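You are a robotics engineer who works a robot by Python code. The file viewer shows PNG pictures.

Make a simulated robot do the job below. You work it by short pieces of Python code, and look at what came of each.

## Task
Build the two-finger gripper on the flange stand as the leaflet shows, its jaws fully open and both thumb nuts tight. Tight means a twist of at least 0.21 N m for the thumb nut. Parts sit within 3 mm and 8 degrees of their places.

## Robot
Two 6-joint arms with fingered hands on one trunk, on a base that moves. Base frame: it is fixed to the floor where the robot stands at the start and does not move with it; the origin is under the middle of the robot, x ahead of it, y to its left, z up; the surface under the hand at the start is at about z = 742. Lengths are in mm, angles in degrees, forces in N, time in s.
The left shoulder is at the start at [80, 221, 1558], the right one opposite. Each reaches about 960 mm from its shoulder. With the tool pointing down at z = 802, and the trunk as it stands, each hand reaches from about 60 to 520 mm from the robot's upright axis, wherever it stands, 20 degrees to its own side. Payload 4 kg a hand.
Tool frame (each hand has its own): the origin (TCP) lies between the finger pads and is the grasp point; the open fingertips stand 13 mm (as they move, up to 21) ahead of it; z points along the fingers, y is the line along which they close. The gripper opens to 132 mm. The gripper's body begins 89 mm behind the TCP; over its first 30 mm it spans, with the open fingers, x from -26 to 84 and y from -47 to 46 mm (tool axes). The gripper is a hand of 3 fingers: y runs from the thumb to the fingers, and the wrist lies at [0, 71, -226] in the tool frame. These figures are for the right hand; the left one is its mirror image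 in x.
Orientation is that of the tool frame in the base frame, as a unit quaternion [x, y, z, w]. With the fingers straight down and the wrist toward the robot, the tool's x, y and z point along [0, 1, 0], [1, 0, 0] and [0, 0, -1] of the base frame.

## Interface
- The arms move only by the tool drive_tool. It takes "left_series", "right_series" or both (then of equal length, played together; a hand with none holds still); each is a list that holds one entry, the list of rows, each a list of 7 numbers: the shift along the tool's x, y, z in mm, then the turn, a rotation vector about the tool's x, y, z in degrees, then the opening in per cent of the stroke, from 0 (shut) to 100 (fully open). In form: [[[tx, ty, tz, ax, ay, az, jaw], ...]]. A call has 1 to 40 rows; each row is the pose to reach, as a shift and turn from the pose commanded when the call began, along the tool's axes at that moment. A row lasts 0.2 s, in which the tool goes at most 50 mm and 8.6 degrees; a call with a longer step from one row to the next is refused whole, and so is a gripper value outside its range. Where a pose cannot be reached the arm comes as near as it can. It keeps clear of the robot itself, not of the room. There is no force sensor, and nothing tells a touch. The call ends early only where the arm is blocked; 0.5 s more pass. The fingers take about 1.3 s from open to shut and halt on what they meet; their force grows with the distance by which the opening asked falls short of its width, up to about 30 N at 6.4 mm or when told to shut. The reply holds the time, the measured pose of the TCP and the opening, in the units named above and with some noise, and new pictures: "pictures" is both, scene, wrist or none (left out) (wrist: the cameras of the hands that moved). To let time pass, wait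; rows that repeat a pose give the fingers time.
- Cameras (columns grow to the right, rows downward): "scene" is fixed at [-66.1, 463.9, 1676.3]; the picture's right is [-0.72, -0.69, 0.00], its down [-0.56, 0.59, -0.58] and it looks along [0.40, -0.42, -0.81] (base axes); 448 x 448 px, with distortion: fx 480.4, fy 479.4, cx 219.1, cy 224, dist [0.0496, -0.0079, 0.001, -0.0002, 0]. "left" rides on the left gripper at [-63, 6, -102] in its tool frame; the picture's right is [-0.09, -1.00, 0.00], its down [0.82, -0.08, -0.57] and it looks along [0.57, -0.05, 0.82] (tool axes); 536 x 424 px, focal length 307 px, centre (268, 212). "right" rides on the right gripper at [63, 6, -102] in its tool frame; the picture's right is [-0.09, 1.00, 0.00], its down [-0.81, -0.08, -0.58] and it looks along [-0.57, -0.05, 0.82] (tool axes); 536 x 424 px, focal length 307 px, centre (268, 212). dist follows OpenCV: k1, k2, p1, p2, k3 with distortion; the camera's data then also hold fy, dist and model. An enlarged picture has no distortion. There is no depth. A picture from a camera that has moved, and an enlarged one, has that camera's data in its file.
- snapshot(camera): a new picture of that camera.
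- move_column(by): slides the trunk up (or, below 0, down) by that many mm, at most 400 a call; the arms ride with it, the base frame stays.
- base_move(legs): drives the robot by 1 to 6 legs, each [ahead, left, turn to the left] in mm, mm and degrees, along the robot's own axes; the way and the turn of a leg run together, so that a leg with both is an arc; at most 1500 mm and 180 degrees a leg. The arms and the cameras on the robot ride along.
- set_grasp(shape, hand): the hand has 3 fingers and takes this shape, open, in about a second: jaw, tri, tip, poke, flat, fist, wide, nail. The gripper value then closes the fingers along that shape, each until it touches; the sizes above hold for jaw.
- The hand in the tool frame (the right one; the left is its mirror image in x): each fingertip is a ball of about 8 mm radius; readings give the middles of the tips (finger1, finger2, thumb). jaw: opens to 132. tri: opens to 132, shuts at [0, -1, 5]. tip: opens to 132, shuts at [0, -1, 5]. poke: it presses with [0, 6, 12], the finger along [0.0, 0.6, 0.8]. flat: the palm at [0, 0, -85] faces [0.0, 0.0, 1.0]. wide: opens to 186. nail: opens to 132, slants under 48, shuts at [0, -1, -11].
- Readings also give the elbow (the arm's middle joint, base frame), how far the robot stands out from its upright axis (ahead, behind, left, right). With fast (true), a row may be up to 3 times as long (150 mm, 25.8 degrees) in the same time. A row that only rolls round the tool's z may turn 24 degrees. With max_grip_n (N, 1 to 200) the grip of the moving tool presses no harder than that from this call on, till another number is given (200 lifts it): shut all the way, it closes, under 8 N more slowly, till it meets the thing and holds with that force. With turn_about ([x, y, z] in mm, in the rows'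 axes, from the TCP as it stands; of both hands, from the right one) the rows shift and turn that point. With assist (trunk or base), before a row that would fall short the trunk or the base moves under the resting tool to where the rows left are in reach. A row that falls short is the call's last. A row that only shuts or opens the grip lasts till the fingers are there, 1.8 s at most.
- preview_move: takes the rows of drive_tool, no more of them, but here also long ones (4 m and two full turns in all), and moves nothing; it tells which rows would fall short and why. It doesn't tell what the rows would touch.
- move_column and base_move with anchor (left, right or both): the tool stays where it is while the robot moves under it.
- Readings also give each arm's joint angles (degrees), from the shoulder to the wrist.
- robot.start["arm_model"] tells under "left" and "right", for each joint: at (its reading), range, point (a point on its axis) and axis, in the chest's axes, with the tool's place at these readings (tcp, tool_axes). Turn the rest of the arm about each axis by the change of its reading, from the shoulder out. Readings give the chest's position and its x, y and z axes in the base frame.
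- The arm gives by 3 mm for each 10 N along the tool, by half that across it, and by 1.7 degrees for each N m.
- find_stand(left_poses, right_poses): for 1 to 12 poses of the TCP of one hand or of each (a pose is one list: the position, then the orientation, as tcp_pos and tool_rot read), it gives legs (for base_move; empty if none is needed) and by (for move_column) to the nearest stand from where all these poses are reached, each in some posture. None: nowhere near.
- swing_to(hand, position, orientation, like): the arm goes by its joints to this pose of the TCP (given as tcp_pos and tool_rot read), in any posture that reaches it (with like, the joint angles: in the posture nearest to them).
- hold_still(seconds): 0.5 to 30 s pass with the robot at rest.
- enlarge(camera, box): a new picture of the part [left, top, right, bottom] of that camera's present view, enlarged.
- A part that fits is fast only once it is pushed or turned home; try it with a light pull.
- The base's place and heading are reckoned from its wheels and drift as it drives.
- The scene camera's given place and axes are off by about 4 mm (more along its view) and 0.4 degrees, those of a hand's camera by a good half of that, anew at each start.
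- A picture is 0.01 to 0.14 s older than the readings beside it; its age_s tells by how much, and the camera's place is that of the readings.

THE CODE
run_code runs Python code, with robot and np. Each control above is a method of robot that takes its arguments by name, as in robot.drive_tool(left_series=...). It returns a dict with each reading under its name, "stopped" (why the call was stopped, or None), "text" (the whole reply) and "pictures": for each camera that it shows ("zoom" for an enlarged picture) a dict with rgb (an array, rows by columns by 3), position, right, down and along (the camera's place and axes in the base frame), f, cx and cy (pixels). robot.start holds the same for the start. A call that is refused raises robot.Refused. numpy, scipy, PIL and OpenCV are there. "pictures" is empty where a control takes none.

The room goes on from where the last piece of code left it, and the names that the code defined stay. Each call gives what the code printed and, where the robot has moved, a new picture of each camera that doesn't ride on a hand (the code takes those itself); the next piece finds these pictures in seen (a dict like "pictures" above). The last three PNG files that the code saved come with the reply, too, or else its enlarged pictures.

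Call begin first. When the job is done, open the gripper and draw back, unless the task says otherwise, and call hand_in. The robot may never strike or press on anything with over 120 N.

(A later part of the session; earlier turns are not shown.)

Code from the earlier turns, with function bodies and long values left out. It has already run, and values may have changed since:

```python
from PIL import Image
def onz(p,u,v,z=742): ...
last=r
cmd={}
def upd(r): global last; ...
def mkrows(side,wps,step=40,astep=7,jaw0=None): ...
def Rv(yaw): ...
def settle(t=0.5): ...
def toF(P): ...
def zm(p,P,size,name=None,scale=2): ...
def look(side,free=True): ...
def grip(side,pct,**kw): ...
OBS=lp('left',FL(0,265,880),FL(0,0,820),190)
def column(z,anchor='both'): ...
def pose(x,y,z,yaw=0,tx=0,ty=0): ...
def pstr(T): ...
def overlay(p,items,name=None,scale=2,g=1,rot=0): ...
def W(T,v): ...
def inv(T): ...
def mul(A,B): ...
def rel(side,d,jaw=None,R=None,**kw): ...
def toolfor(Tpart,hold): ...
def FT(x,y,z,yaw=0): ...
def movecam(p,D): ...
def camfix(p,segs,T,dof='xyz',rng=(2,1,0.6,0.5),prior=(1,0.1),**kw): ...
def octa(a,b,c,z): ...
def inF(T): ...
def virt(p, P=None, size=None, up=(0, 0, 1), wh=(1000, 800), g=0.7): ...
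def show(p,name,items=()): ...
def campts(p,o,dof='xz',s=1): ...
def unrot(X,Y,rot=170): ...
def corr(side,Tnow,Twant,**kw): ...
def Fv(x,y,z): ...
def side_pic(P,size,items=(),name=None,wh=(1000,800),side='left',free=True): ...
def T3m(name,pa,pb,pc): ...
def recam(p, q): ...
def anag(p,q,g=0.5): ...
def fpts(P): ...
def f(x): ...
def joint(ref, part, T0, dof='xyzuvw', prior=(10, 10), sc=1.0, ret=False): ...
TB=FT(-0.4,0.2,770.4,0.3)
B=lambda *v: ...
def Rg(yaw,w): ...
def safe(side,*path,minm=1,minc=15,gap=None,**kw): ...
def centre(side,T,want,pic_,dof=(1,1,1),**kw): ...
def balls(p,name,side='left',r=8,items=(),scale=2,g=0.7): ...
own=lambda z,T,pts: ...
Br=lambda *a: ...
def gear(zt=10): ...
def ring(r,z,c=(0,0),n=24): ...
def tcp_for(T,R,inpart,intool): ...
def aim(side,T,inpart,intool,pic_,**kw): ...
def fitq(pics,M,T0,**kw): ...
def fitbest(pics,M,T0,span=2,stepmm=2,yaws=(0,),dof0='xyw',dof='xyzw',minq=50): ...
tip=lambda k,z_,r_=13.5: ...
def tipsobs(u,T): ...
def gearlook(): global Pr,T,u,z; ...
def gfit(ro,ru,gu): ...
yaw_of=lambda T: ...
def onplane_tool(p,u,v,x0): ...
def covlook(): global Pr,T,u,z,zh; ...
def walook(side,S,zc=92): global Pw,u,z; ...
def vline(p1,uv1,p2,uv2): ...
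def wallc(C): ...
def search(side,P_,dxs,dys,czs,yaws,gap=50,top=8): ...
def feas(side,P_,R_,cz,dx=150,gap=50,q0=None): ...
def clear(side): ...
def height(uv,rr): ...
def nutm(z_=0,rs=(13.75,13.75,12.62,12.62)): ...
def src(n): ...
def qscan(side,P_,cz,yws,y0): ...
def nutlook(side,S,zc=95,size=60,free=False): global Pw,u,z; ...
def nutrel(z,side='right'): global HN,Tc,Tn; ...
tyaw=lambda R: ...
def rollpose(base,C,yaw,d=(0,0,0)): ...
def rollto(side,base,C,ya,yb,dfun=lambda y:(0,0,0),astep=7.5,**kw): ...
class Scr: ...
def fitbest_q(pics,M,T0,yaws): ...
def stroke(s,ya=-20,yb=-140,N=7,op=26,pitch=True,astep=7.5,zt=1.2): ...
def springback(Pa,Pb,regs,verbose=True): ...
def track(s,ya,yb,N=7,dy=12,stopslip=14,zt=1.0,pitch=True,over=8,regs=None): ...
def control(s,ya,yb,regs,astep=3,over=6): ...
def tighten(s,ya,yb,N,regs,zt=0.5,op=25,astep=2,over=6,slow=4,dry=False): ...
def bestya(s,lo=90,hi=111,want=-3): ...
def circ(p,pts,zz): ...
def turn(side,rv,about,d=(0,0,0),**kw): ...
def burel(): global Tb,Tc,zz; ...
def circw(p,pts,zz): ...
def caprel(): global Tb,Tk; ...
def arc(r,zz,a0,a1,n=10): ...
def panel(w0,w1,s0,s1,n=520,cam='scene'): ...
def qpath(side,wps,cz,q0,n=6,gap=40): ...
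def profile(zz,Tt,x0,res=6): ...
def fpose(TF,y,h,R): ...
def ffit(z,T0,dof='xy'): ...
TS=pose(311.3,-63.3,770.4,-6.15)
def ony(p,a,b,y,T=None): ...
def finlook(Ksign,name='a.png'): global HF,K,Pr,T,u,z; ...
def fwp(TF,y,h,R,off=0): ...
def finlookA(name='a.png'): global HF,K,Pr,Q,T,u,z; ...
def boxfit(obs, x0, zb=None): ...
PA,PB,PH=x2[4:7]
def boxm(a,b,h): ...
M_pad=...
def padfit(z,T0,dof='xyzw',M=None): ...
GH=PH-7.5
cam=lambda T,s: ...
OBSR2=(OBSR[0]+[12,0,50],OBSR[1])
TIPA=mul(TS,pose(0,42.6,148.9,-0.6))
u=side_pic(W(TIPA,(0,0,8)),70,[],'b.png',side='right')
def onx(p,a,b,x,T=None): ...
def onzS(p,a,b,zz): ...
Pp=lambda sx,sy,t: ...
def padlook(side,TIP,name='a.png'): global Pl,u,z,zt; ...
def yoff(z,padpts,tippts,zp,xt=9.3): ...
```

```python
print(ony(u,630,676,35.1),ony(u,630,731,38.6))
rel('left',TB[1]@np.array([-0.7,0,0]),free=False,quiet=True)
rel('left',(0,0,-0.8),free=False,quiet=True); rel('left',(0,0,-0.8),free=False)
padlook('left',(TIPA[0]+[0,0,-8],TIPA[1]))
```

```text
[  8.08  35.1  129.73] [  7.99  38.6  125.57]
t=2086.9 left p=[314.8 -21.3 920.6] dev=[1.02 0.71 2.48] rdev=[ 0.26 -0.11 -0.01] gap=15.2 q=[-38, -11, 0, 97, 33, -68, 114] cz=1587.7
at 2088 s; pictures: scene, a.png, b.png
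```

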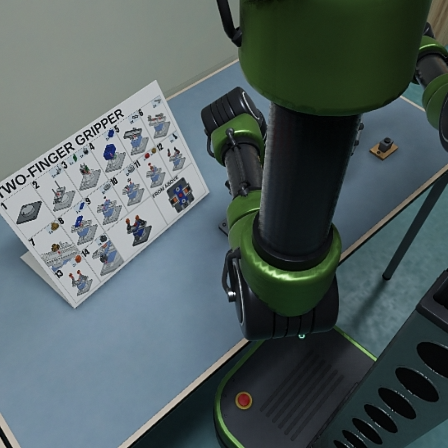

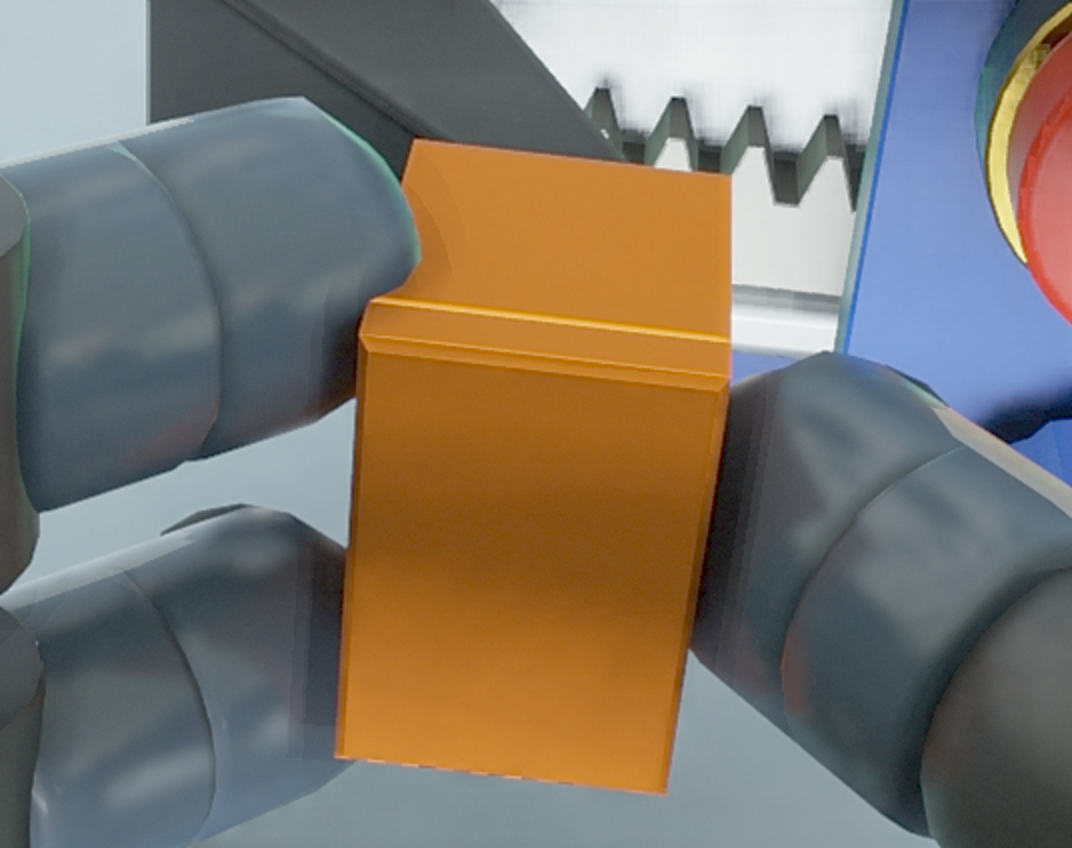

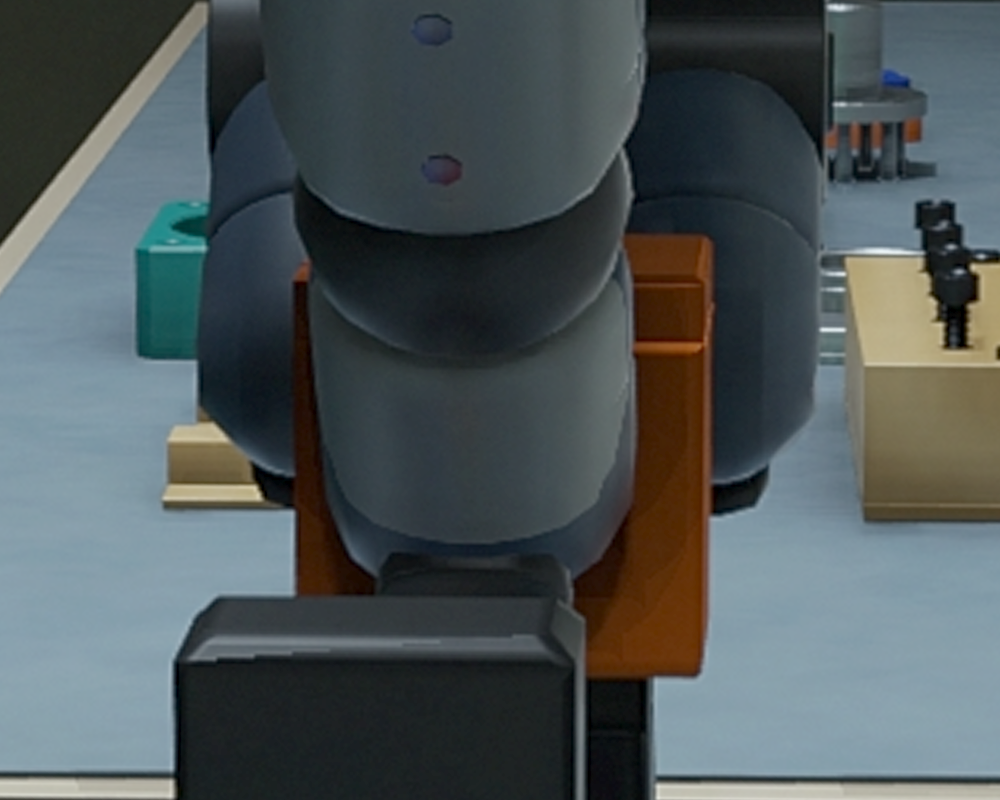

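```python
rel('left',(0,0,2.0),step=0.7,free=False,quiet=True)
grip('left',26)
rel('left',(0,0,32),step=4,free=False)
safe('left',((335,110,960),Rv(88)),((345,150,900),Rv(100)),gap=36,step=25)
u=side_pic(W(TS,(0,20,125)),110,[],'b.png',side='right')
print(last['chest position'],last['trunk travel left (down, up)'])
```

```text
grip 26 gap 34.8 [[-12.1, 26.0, 5.4], [11.4, 24.9, 4.9], [-0.3, -25.8, 4.7]] 
t=2092.3 left p=[314.4 -20.8 952.3] dev=[0.62 1.21 0.18] rdev=[ 0.27  0.01 -0.01] gap=35.2 q=[-38, -12, 0, 103, 32, -73, 117] cz=1587.7
t=2094.6 left p=[346.7 154.9 900.1] dev=[1.7 4.9 0.1] rdev=[-0.1  -0.12  0.1 ] gap=35.4 q=[0, -18, 0, 99, 41, -77, 91] cz=1586.2
[3.5, 1.1, 1586.2] [-840.0, 0.0]
at 2095 s; pictures: scene, b.png
```

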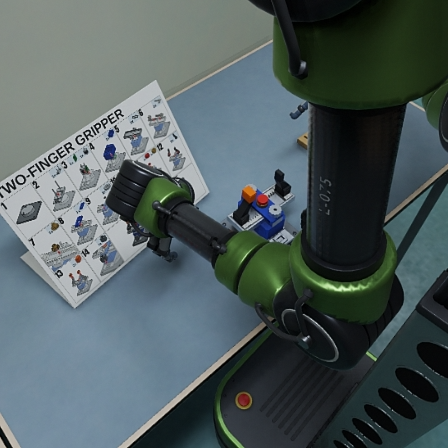

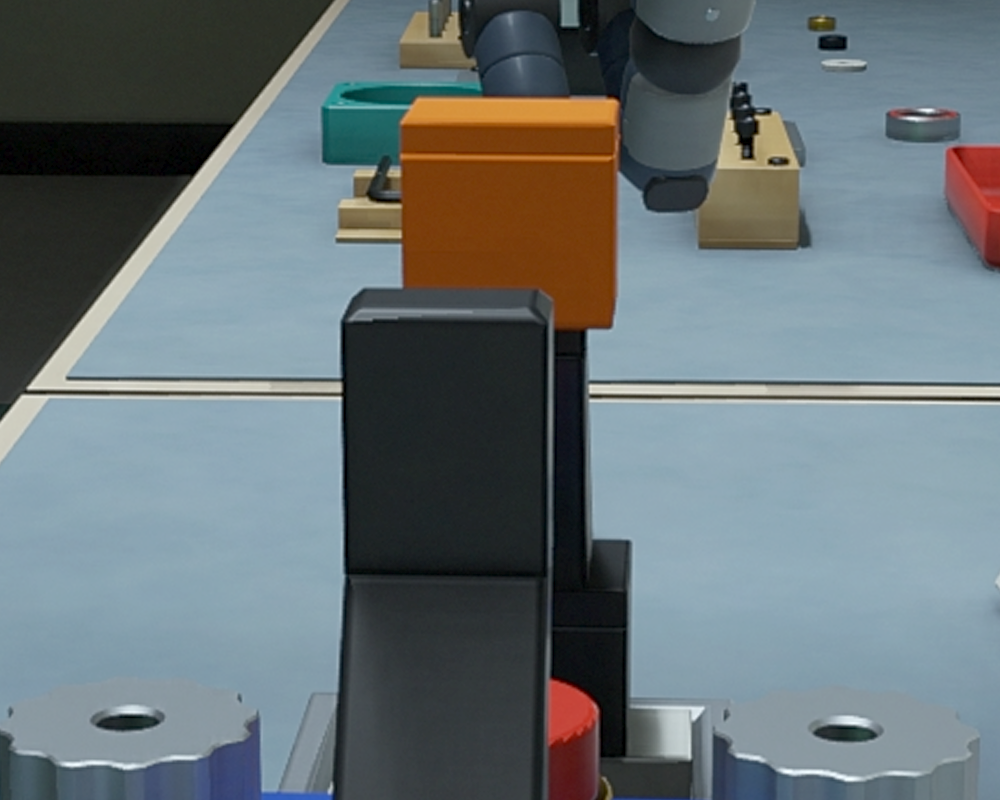

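```python
safe('right',(OBSR2[0]+[20,-10,0],OBSR2[1]),((400,-300,900),Rv(-100)))
grip('right',30,max_grip_n=8)
q0=np.array(last['right_joints'] if 'right_joints' in last else [26,-5,0,87,38,-96,70],float)
for cz in (1587,1500,1460,1420,1400):
    print(cz); qpath('right',[((470,-400,850),-130),((540,-500,830),-140),((575,-540,800),-140),((575,-540,762),-140),((575,-540,762),-110),((575,-540,762),-170)],cz,[26,-5,0,87,38,-96,70])
for cz in (1587,1500,1400):
    qpath('left',[((360,170,830),105)],cz,[0,-18,0,99,41,-77,91])
```

```text
t=2098.3 right p=[ 398.2 -298.1  899.7] dev=[-1.8  1.9 -0.3] rdev=[ 0.1  -0.12  0.13] gap=130.2 q=[26, -5, 0, 87, 38, -94, 72] cz=1587.2
 grip 30 gap 40.1 [[11.8, 27.8, 4.8], [-13.0, 27.6, 5.1], [-0.3, -29.1, 4.2]] 
1587
   [ 470 -400  850] -130 [35, 11, 0, 60, 42, -72, 81] m 43 leaf 282 e 0.0
   [ 540 -500  830] -140 [39, 38, 0, 12, 52, -51, 67] m 10 leaf 369 e 18.4
   [ 575 -540  800] -140 [38, 38, 0, 12, 55, -45, 62] m 10 leaf 377 e 65.8
   [ 575 -540  762] -140 [38, 35, 0, 12, 58, -41, 58] m 10 leaf 365 e 89.9
   [ 575 -540  762] -110 [38, 36, 0, 12, 43, -54, 43] m 10 leaf 356 e 104.9
   [ 575 -540  762] -170 [37, 34, 0, 12, 72, -25, 71] m 10 leaf 376 e 76.3
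1500
   [ 470 -400  850] -130 [35, 6, 0, 81, 40, -84, 92] m 31 leaf 282 e 0.0
   [ 540 -500  830] -140 [39, 26, 0, 49, 42, -71, 88] m 44 leaf 379 e 0.0
   [ 575 -540  800] -140 [40, 44, 0, 12, 49, -55, 72] m 10 leaf 404 e 17.6
   [ 575 -540  762] -140 [39, 41, 0, 12, 51, -50, 68] m 10 leaf 390 e 37.4
   [ 575 -540  762] -110 [39, 42, 0, 12, 40, -64, 50] m 10 leaf 379 e 55.7
   [ 575 -540  762] -170 [38, 40, 0, 12, 57, -33, 88] m 10 leaf 401 e 19.9
1460
   [ 470 -400  850] -130 [35, 5, 0, 88, 40, -89, 97] m 26 leaf 282 e 0.0
   [ 540 -500  830] -140 [39, 24, 0, 60, 40, -78, 94] m 37 leaf 379 e 0.0
   [ 575 -540  800] -140 [40, 43, 0, 19, 45, -63, 79] m 17 leaf 416 e 0.0
   [ 575 -540  762] -140 [40, 44, 0, 12, 49, -56, 72] m 10 leaf 404 e 16.6
   [ 575 -540  762] -110 [39, 45, 0, 12, 39, -70, 53] m 10 leaf 390 e 36.2
   [ 575 -540  762] -170 [38, 48, 0, 2, 57, -35, 87] m 0 leaf 409 e 0.0
1420
   [ 470 -400  850] -130 [35, 5, 0, 95, 40, -95, 101] m 20 leaf 282 e 0.0
   [ 540 -500  830] -140 [39, 22, 0, 68, 39, -84, 99] m 31 leaf 379 e 0.0
   [ 575 -540  800] -140 [40, 35, 0, 42, 41, -74, 90] m 40 leaf 406 e 0.0
   [ 575 -540  762] -140 [40, 42, 0, 22, 45, -64, 80] m 20 leaf 412 e 0.0
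   [ 575 -540  762] -110 [39, 48, 0, 12, 38, -75, 55] m 10 leaf 402 e 18.7
   [ 575 -540  762] -170 [38, 61, 0, -20, 70, -31, 72] m -22 leaf 416 e 0.0
1400
   [ 470 -400  850] -130 [35, 6, 0, 98, 40, -97, 103] m 18 leaf 282 e 0.0
   [ 540 -500  830] -140 [39, 22, 0, 72, 39, -86, 101] m 29 leaf 379 e 0.0
   [ 575 -540  800] -140 [40, 34, 0, 49, 40, -78, 93] m 37 leaf 398 e 0.0
   [ 575 -540  762] -140 [40, 37, 0, 35, 42, -70, 86] m 33 leaf 402 e 0.0
   [ 575 -540  762] -110 [39, 50, 0, 12, 38, -78, 57] m 10 leaf 408 e 10.6
   [ 575 -540  762] -170 [38, 65, 0, -27, 73, -30, 68] m -29 leaf 416 e 0.0
   [360 170 830] 105 [3, -13, 0, 82, 43, -67, 85] m 48 leaf 107 e 0.0
   [360 170 830] 105 [3, -17, 0, 101, 40, -78, 95] m 37 leaf 107 e 0.0
   [360 170 830] 105 [3, -18, 0, 119, 39, -90, 106] m 25 leaf 107 e 0.0
at 2101 s; pictures: scene
```

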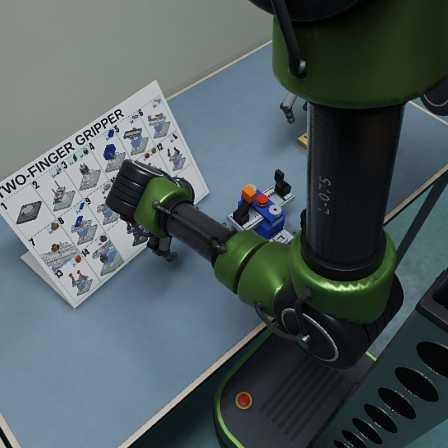

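```python
safe('left',((360,170,830),Rv(105)),gap=36)
safe('right',((470,-400,850),Rv(-130)),gap=40)
column(1400)
print({k:v for k,v in last.items() if 'elbow' in k})
safe('right',((545,-515,825),Rv(-140)),gap=40,step=25)
Pr=look('right'); Image.fromarray(Pr['rgb']).save('b.png'); z=zm(Pr,(575,-540,755),90); show(z,'a.png',[])
```

```text
t=2101.5 left p=[361.3 173.7 830.4] dev=[1.3 3.7 0.4] rdev=[-0.03  0.23  0.17] gap=35.4 q=[4, -13, 0, 82, 43, -68, 84] cz=1587.3
t=2103.1 right p=[ 466.2 -398.4  850.9] dev=[-3.8  1.6  0.9] rdev=[-0.01 -0.36  0.27] gap=40.3 q=[35, 9, 0, 62, 42, -72, 81] cz=1587.3
column [4.6, 1.2, 1400.6] None []
t=2106.9 left p=[361.3 173.5 830.4] dev=[1.3 3.5 0.4] rdev=[0.21 0.14 0.06] gap=35.4 q=[4, -18, 0, 119, 39, -91, 105] cz=1400.7
t=2106.9 right p=[ 466.4 -398.1  850.7] dev=[-3.6  1.9  0.7] rdev=[-0.12 -0.32  0.23] gap=40.3 q=[34, 5, 0, 100, 40, -97, 103] cz=1400.7
{'left_elbow': [1.1, 215.7, 1031.9], 'right_elbow': [139.9, -259.8, 1028.2]}
t=2108.7 right p=[ 546.2 -516.3  823.4] dev=[ 1.2 -1.3 -1.6] rdev=[0.15 0.06 0.1 ] gap=40.3 q=[40, 24, 0, 68, 40, -85, 99] cz=1400.7
at 2109 s; pictures: scene, b.png, a.png
```

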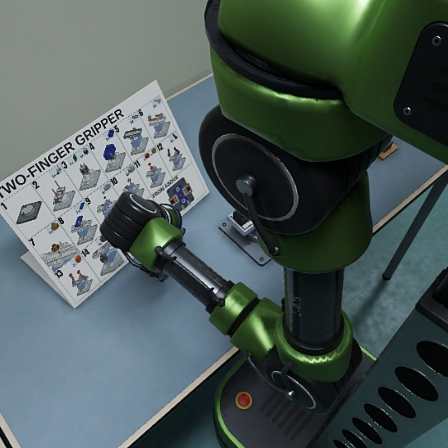

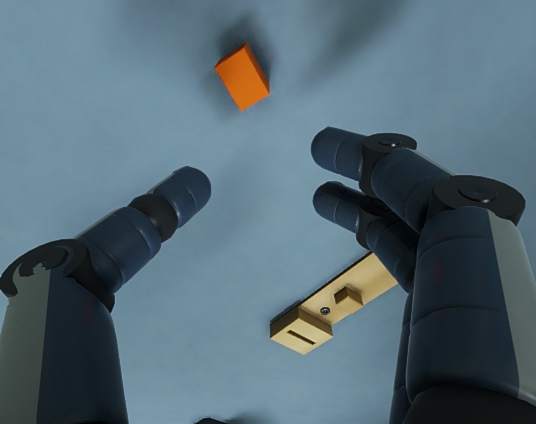

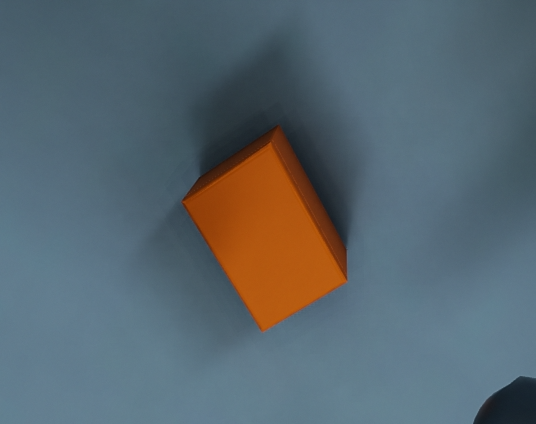

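```python
cs=[onz(z,*uv,741.5+PH) for uv in [(183,202),(272,141),(347,281),(263,332)]]; print(np.round(cs,1))
c=np.mean(cs,0); dl=(cs[0]+cs[1]-cs[2]-cs[3])/2; yw=np.degrees(np.arctan2(dl[1],dl[0])); print(c,np.linalg.norm(dl),yw)
TP=padfit(z,pose(c[0],c[1],741.5,yw)); overlay(z,[(M_pad,TP)],'a.png',g=0.7)
for cz in (1400,1370,1340):
    qpath('right',[(W(TP,(0,0,56)),yaw_of(TP)-90),(W(TP,(0,0,19)),yaw_of(TP)-90)],cz,[40,24,0,68,40,-85,99])
qpath('left',[((360,170,830),105)],1340,[4,-18,0,119,39,-91,105])
```

```text
[[ 584.2 -530.   764.3]
 [ 577.1 -545.6  764.3]
 [ 555.4 -535.1  764.3]
 [ 562.5 -519.7  764.3]]
[ 569.78 -532.61  764.26] 24.100145919792265 -25.645988252778437
pad [ 569.98 -532.62  742.47] yaw -24.99 tilt(x,y) -0.00,0.00 98.0
   [ 570. -533.  798.] -114.99134489441961 [39, 40, 0, 38, 38, -89, 71] m 26 leaf 403 e 0.0
   [ 570. -533.  761.] -114.99134489441961 [39, 49, 0, 12, 40, -77, 61] m 10 leaf 407 e 1.8
   [ 570. -533.  798.] -114.99134489441961 [39, 37, 0, 47, 39, -95, 75] m 20 leaf 389 e 0.0
   [ 570. -533.  761.] -114.99134489441961 [39, 41, 0, 35, 39, -88, 70] m 27 leaf 394 e 0.0
   [ 570. -533.  798.] -114.99134489441961 [39, 36, 0, 54, 39, -100, 79] m 15 leaf 377 e 0.0
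   [ 570. -533.  761.] -114.99134489441961 [39, 38, 0, 45, 39, -94, 74] m 21 leaf 379 e 0.0
   [360 170 830] 105 [3, -17, 0, 128, 40, -99, 112] m 16 leaf 107 e 0.0
at 2109 s; pictures: a.png
```

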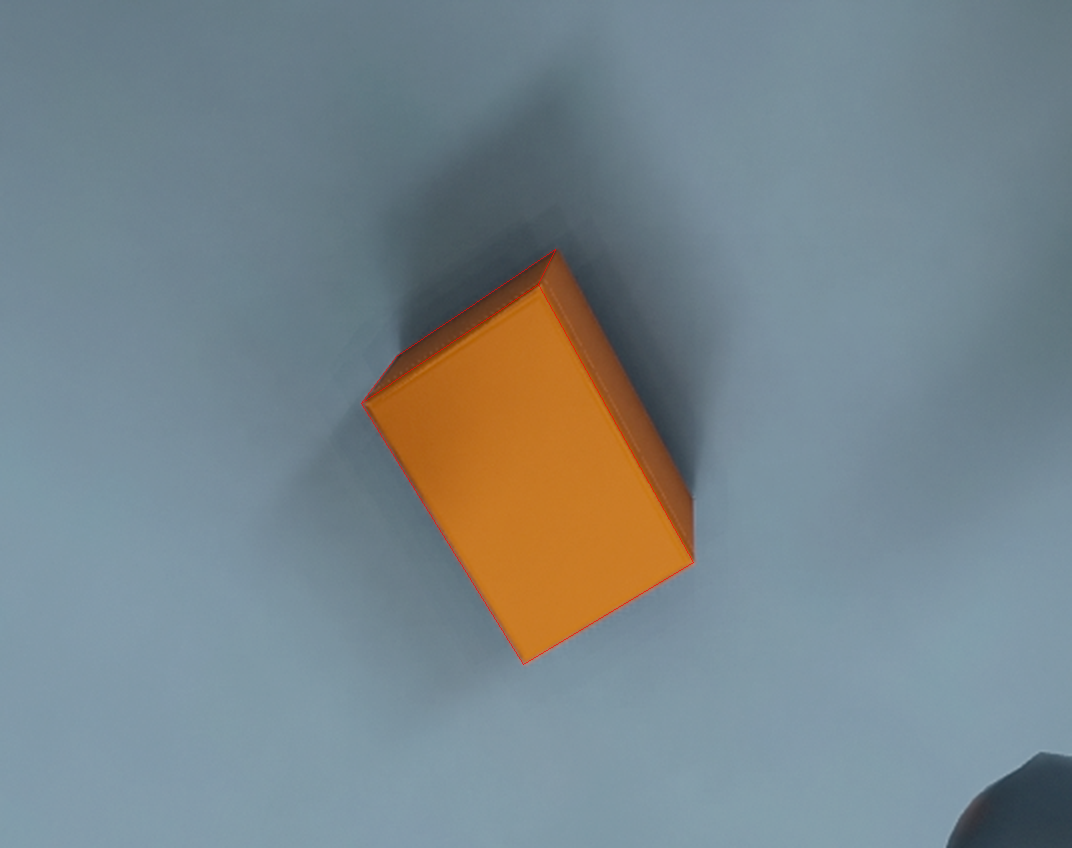

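```python
column(1365)
Rp=Rg(yaw_of(TP)-90,16); AIMR=(-0.1,0,4.5)
safe('right',(W(TP,(0,0,58)),Rp),gap=40,step=15)
safe('right',(W(TP,(0,0,GH+11))-Rp@np.array(AIMR),Rp),gap=40,step=8,astep=2)
Pr=look('right'); z=zm(Pr,W(TP,(0,0,15)),75); T=padfit(z,TP); print(W(inv(Pr['tool']),W(T,(0,0,GH))))
balls(z,'a.png','right',items=[(M_pad,T)],g=0.7)
```

```text
column [4.6, 0.2, 1367.6] None []
t=2110.9 left p=[362.5 173.2 830.6] dev=[1.32 0.02 0.24] rdev=[0.18 0.12 0.05] gap=35.4 q=[4, -18, 0, 124, 39, -96, 108] cz=1367.6
t=2110.9 right p=[ 546.7 -516.   823.4] dev=[-0.16  0.72 -0.17] rdev=[ 0.09 -0.04  0.05] gap=40.3 q=[40, 24, 0, 74, 39, -90, 103] cz=1367.6
t=2112.4 right p=[ 570.4 -534.1  798.5] dev=[ 0.42 -1.48 -1.97] rdev=[0.19 0.01 0.03] gap=40.3 q=[38, 36, 0, 52, 36, -96, 78] cz=1367.6
t=2114.2 right p=[ 569.1 -533.   773.8] dev=[-1.08 -0.59  0.57] rdev=[ 0.01 -0.31 -0.07] gap=40.3 q=[38, 36, 0, 46, 36, -92, 75] cz=1367.6
pad [ 570.7  -533.12  742.62] yaw -25.41 tilt(x,y) -0.00,0.00 92.0
[ 0.73 -1.22 15.54]
at 2115 s; pictures: scene, a.png
```

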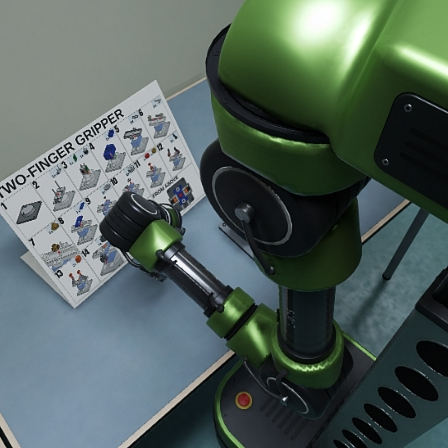

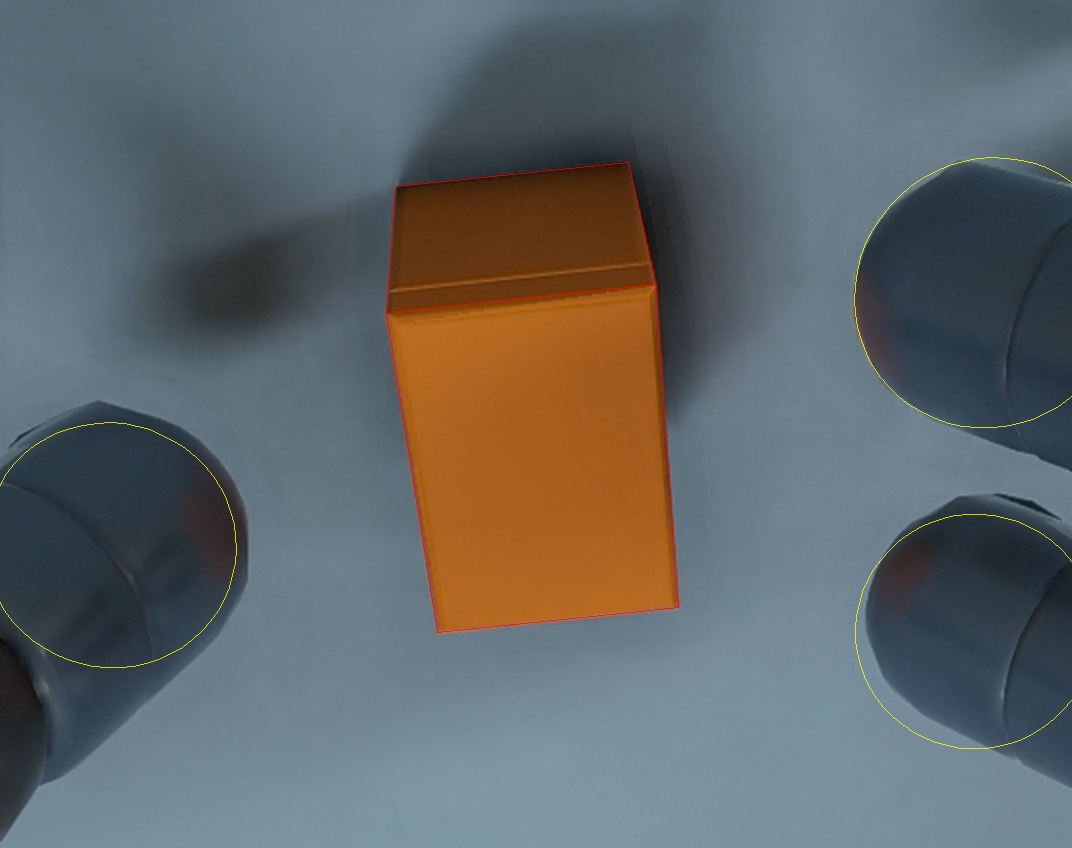

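```python
aim('right',T,(0,0,GH),AIMR,Pr,step=3)
Pr=look('right'); z=zm(Pr,W(TP,(0,0,15)),75); T=padfit(z,T); h=W(inv(Pr['tool']),W(T,(0,0,GH))); print(h)
for _ in range(2):
  if np.linalg.norm(h-AIMR)>0.7:
    aim('right',T,(0,0,GH),AIMR,Pr,step=2,free=False)
    Pr=look('right',False); z=zm(Pr,W(TP,(0,0,15)),75); T=padfit(z,T); h=W(inv(Pr['tool']),W(T,(0,0,GH))); print(h)
assert np.linalg.norm(h-AIMR)<1.5
H0=mul(inv(Pr['tool']),T)
grip('right',0,max_grip_n=8); settle(0.5)
rel('right',(0,0,14),step=3,free=False)
Pr=look('right'); z=zm(Pr,W(Pr['tool'],(0,0,4)),75); T=padfit(z,mul(Pr['tool'],H0),'xyzuvw'); HP=mul(inv(Pr['tool']),T); print(W(HP,(0,0,GH)),last['right_fingertips'],last['right_finger_gap'])
balls(z,'a.png','right',items=[(M_pad,T)],g=0.7)
```

```text
t=2115.9 right p=[ 570.3 -533.4  762.9] dev=[-0.59 -0.49  0.53] rdev=[ 0.02 -0.22 -0.06] gap=40.3 q=[38, 38, 0, 42, 36, -89, 73] cz=1367.6
pad [ 569.96 -533.07  743.01] yaw -25.54 tilt(x,y) -0.00,0.00 91.0
[-0.97 -0.33  4.21]
t=2116.8 right p=[ 571.1 -532.3  761.5] dev=[ 0.96  0.55 -1.26] rdev=[ 0.03 -0.16 -0.03] gap=40.3 q=[38, 37, 0, 42, 36, -89, 73] cz=1367.6
pad [ 569.82 -534.65  742.05] yaw -25.38 tilt(x,y) -0.00,0.00 91.0
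[-0.66  0.98  3.9 ]
t=2117.9 right p=[ 571.1 -531.8  762.1] dev=[ 1.86  1.67 -1.31] rdev=[ 0.03 -0.16 -0.03] gap=40.3 q=[38, 37, 0, 43, 36, -89, 73] cz=1367.6
pad [ 570.91 -533.86  742.49] yaw -25.39 tilt(x,y) -0.00,0.00 93.0
[0.45 0.32 4.45]
 grip 0 gap 14.0 [[11.2, 12.7, 5.2], [-12.2, 15.3, 4.4], [0.1, -16.5, 3.5]] 
t=2122.1 right p=[ 570.9 -532.9  776.8] dev=[ 1.66  0.57 -0.61] rdev=[ 0.03 -0.16 -0.03] gap=14.0 q=[38, 36, 0, 47, 36, -92, 75] cz=1367.6
pad [ 570.88 -533.27  757.51] yaw -20.96 tilt(x,y) -0.49,-1.58 94.0
[ 0.28 -0.68  4.14] [[11.2, 12.7, 5.2], [-12.2, 15.3, 4.4], [0.1, -16.5, 3.5]] 14.0
at 2123 s; pictures: scene, a.png
```

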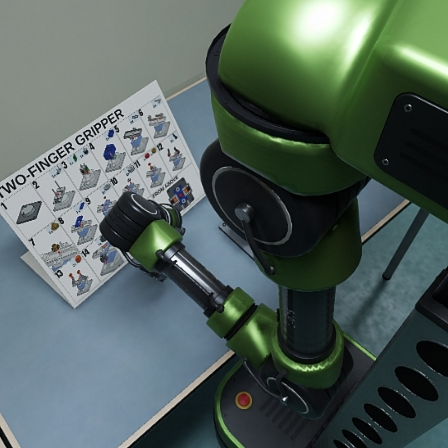

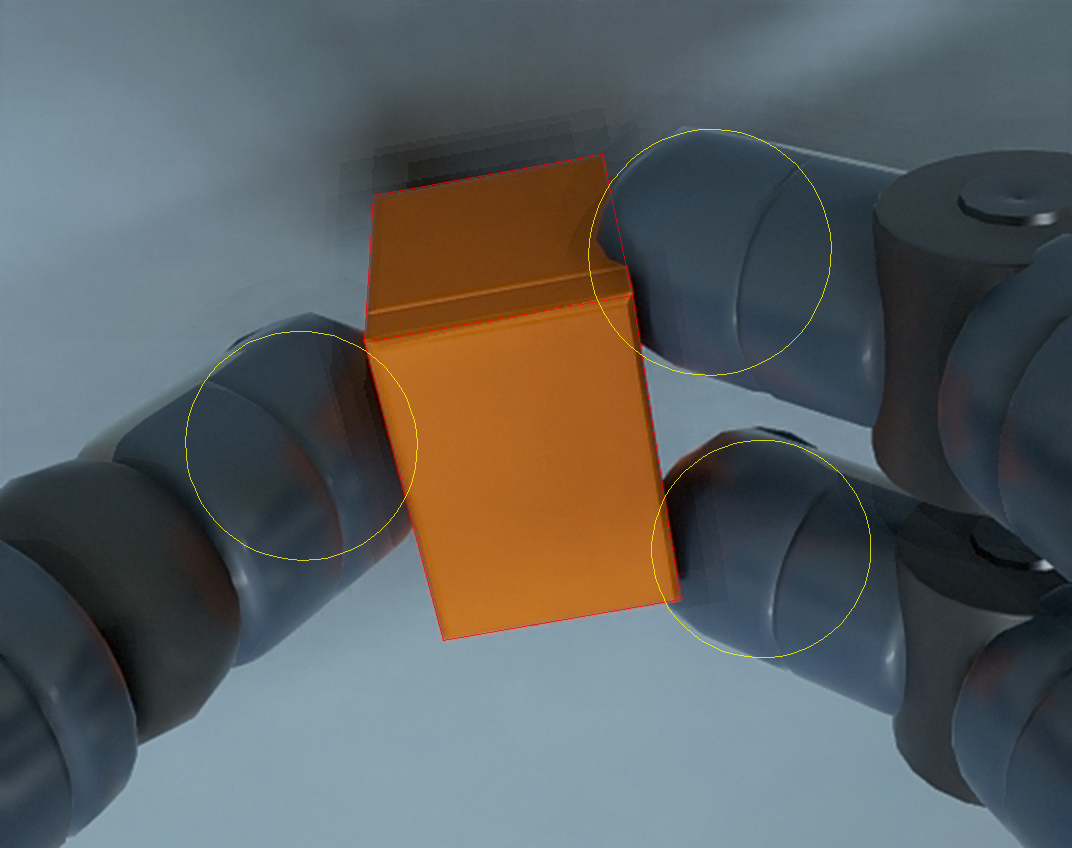

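```python
upd(robot.hold_still(seconds=4))
Pr=look('right'); z=zm(Pr,W(Pr['tool'],(0,0,4)),75); T=padfit(z,mul(Pr['tool'],HP),'xyzuvw'); HP=mul(inv(Pr['tool']),T); print(W(HP,(0,0,GH)),last['right_fingertips'],last['right_finger_gap'])
balls(z,'a.png','right',items=[(M_pad,T)],g=0.7)
```

```text
pad [ 571.11 -532.89  757.51] yaw -21.58 tilt(x,y) -0.18,-0.75 92.0
[ 0.25 -0.96  3.92] [[11.2, 12.7, 5.2], [-12.0, 13.7, 5.1], [0.1, -16.0, 2.7]] 15.5
at 2127 s; pictures: scene, a.png
```

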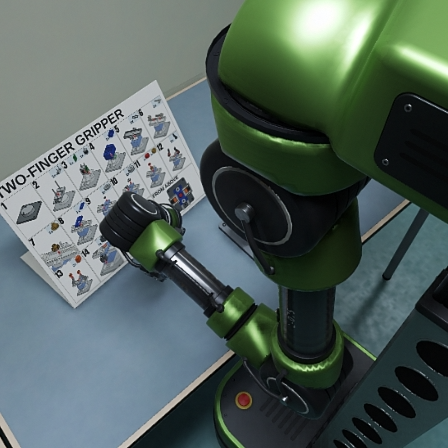

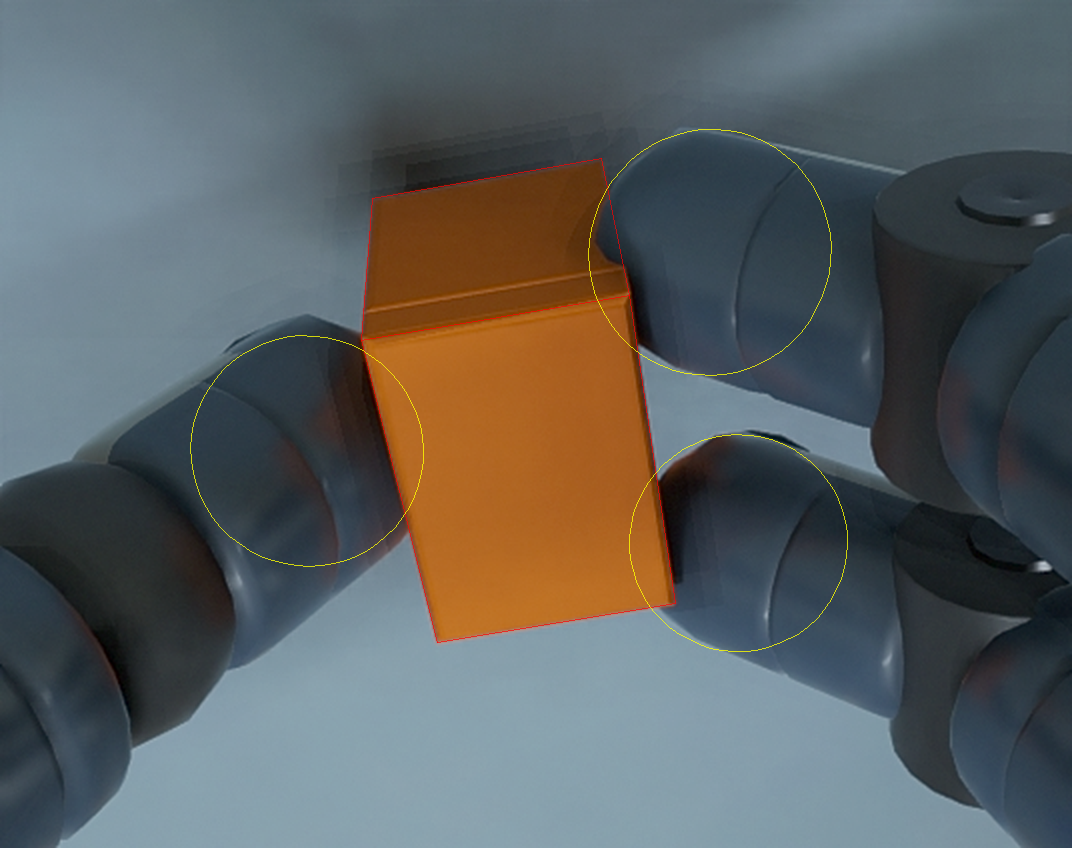

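```python
Rp=cmd['right'][1]
safe('right',((560,-525,810),Rp),((470,-400,850),Rg(-112,16)),step=15,gap=20)
column(1590)
grip('left',100,max_grip_n=200)
for d in ((12,20,85),(20,20,85),(25,30,80),(35,30,70)):
    P=OBS[0]+np.array(d)
    rows=mkrows('left',[((350,165,910),Rv(105)),(P,OBS[1])],40,7)[0]
    print(d,W(inv(TS),cam((P,OBS[1]),'left')),robot.preview_move(left_series=[rows])['text'].split('\n')[0][:150])
```

```text
t=2131.2 right p=[ 467.9 -398.7  849.6] dev=[-2.1  1.3 -0.4] rdev=[-0.13  0.05  0.08] gap=15.5 q=[32, 9, 0, 101, 39, -112, 94] cz=1367.6
column [4.9, 0.9, 1585.1] None []
t=2135.6 left p=[361.6 173.2 829.4] dev=[-0.76  0.   -1.17] rdev=[0.15 0.1  0.04] gap=35.4 q=[4, -13, 0, 82, 43, -68, 84] cz=1585.1
t=2135.6 right p=[ 467.6 -399.   849.1] dev=[-2.4  1.  -0.9] rdev=[-0.13  0.05  0.08] gap=15.5 q=[32, 13, 0, 58, 36, -81, 70] cz=1585.1
 grip 100 gap 130.6 [[-12.9, 74.0, 4.8], [12.0, 74.1, 5.4], [-0.2, -75.1, 3.5]] 
(12, 20, 85) [  4.42 284.82 194.6 ] every row is in reach
(20, 20, 85) [ 12.38 285.68 194.6 ] every row is in reach
(25, 30, 80) [ 16.28 296.16 189.6 ] every row is in reach
(35, 30, 70) [ 26.22 297.23 179.6 ] every row is in reach
at 2137 s; pictures: scene
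```

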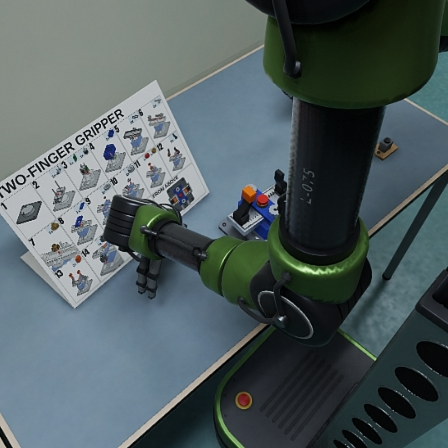

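```python
OBS3=(OBS[0]+[25,15,100],OBS[1])
safe('left',((350,165,915),Rv(105)),OBS3)
safe('right',((400,-290,900),Rg(-101,16)),step=20,gap=20)
def padfit2(side,P_,T0,size=75):
    z=zm(P_,W(P_['tool'],(0,0,4)),size)
    M=M_pad[:]
    T=padfit(z,T0,'xyzuvw'); return z,T
Pr=look('right'); z,T=padfit2('right',Pr,mul(Pr['tool'],HP)); HP=mul(inv(Pr['tool']),T); print(W(HP,(0,0,GH)))
overlay(z,[(M_pad,T)],'c.png',g=0.55)
TIPB=mul(TS,pose(0,-42.8,148.9,-0.6))
Tt=toolfor((TIPB[0]+[0,0,12],TIPB[1]),HP); print(pstr(Tt))
safe('right',((340,-200,958),Tt[1]),(Tt[0]+[0,-25,6],Tt[1]),Tt,gap=20,step=15)
Pr=look('right'); z=zm(Pr,W(Pr['tool'],(0,0,14)),75); T=padfit(z,mul(Pr['tool'],HP),'xyzuvw')
overlay(z,[(M_pad,T)],'a.png',g=0.55)
u=side_pic(W(TIPB,(0,0,8)),70,[],'b.png',side='left')
```

```text
t=2140.0 left p=[349.8 100.3 947.9] dev=[-0.91  1.17  0.28] rdev=[-0.13 -0.13  0.05] gap=130.7 q=[14, -25, 0, 98, 72, -55, 131] cz=1585.4
t=2142.0 right p=[ 400.5 -287.9  899.5] dev=[ 0.5  2.1 -0.5] rdev=[ 0.05  0.24 -0.03] gap=15.7 q=[22, -6, 0, 90, 36, -91, 77] cz=1585.4
pad [ 401.44 -288.5   880.42] yaw -7.07 tilt(x,y) -0.66,-0.30 91.0
[ 0.51 -1.31  3.79]
[ 306.05 -106.87  950.41] yaw -10.74 tilt(x,y) 2.70,-1.14
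t=2146.5 right p=[ 303.6 -104.7  950.4] dev=[-2.45  2.17 -0.01] rdev=[0.06 0.14 0.28] gap=15.2 q=[-14, -24, 0, 113, 35, -74, 110] cz=1584.0
pad [ 305.55 -103.86  930.78] yaw -6.69 tilt(x,y) -0.25,0.46 92.0
at 2147 s; pictures: scene, c.png, a.png, b.png
```

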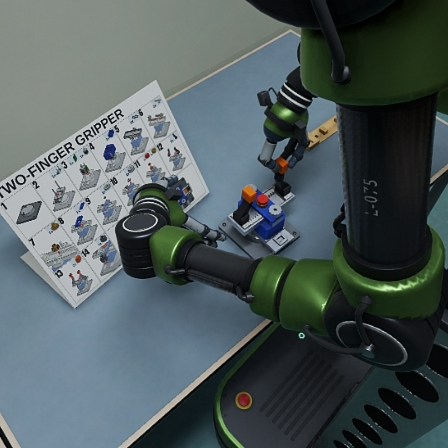

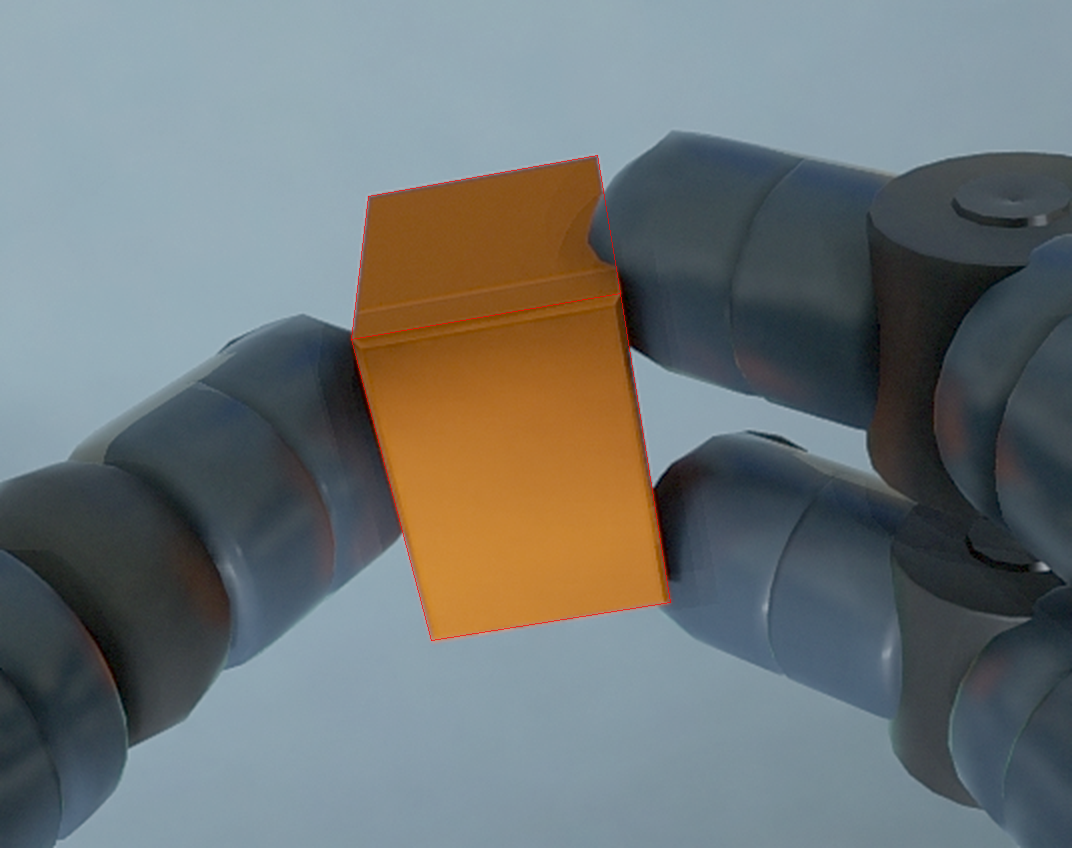

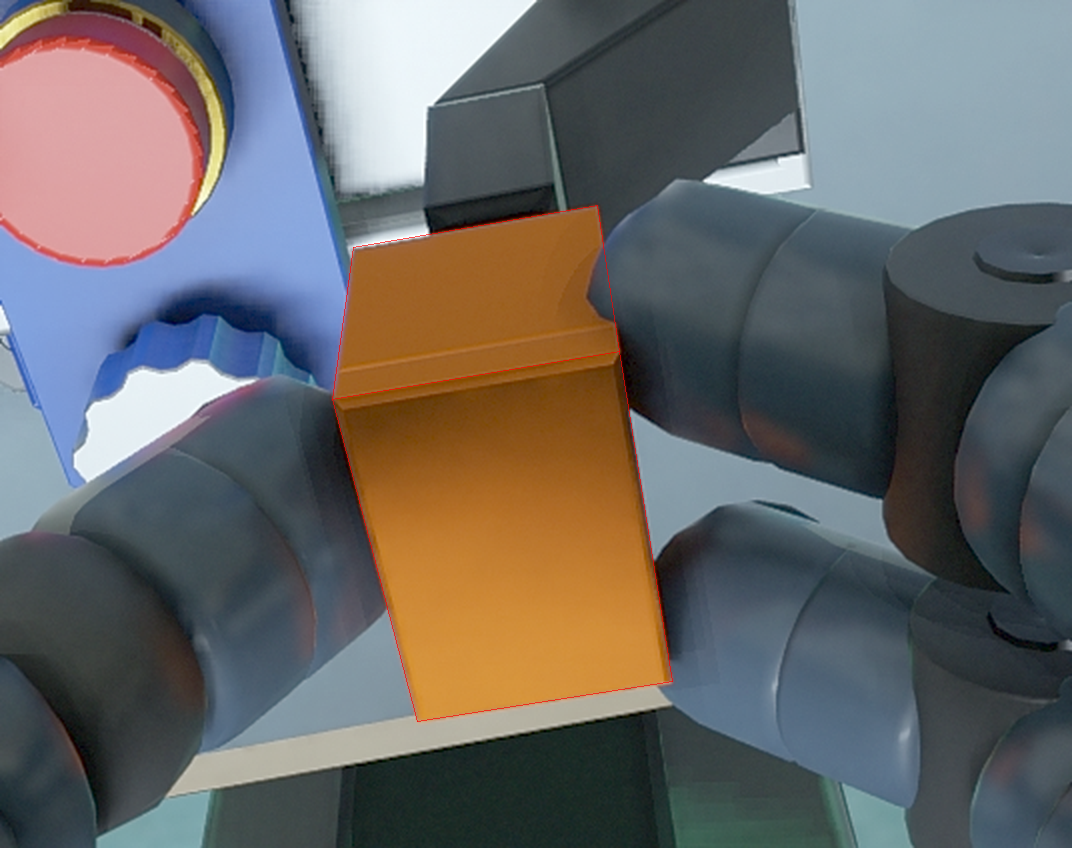

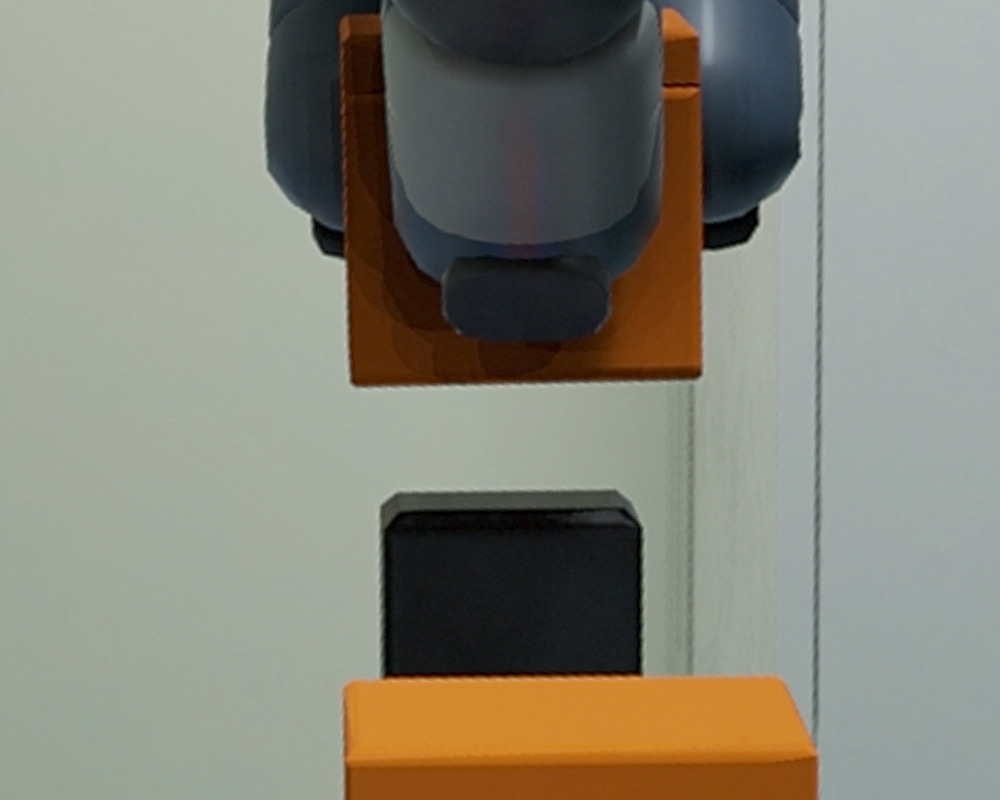

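```python
print('obs: pad',ony(u,353,387,-34.3),ony(u,703,378,-34.3),'tip',ony(u,385,527,-37.8),ony(u,640,526,-37.8))
pts=[onzS(z,uv[0]/2,uv[1]/2,zz) for uv,zz in [((428,107),126),((545,85),126),((425,208),147.5),((553,185),147.5)]]; print(np.round(pts,2))
Q=mul(inv(TS),T); print('pad in TS',pstr(Q))
HP=mul(inv(Pr['tool']),T)
ytip=(pts[2][1]+pts[3][1])/2
turn('right',(0.2,-1.1,0),HP[0],(0.9,ytip-Q[0][1],-7.5),step=3,free=False)
padlook('right',TIPB)
```

```text
obs: pad [ 10.46 -34.3  159.22] [-13.44 -34.3  159.65] tip [  8.22 -37.8  148.87] [ -9.46 -37.8  148.77]
[[  8.17 -36.72 126.  ]
 [  8.18 -46.76 126.  ]
 [  7.75 -36.7  147.5 ]
 [  7.71 -46.46 147.5 ]]
pad in TS [ -1.37 -40.95 160.38] yaw -0.54 tilt(x,y) -0.30,0.44
t=2149.1 right p=[ 306.2 -108.3  943.6] dev=[ 0.88 -2.78  1.23] rdev=[-0.13 -0.25  0.13] gap=14.6 q=[-14, -25, 0, 112, 35, -72, 108] cz=1586.0
at 2150 s; pictures: scene, a.png, b.png
```

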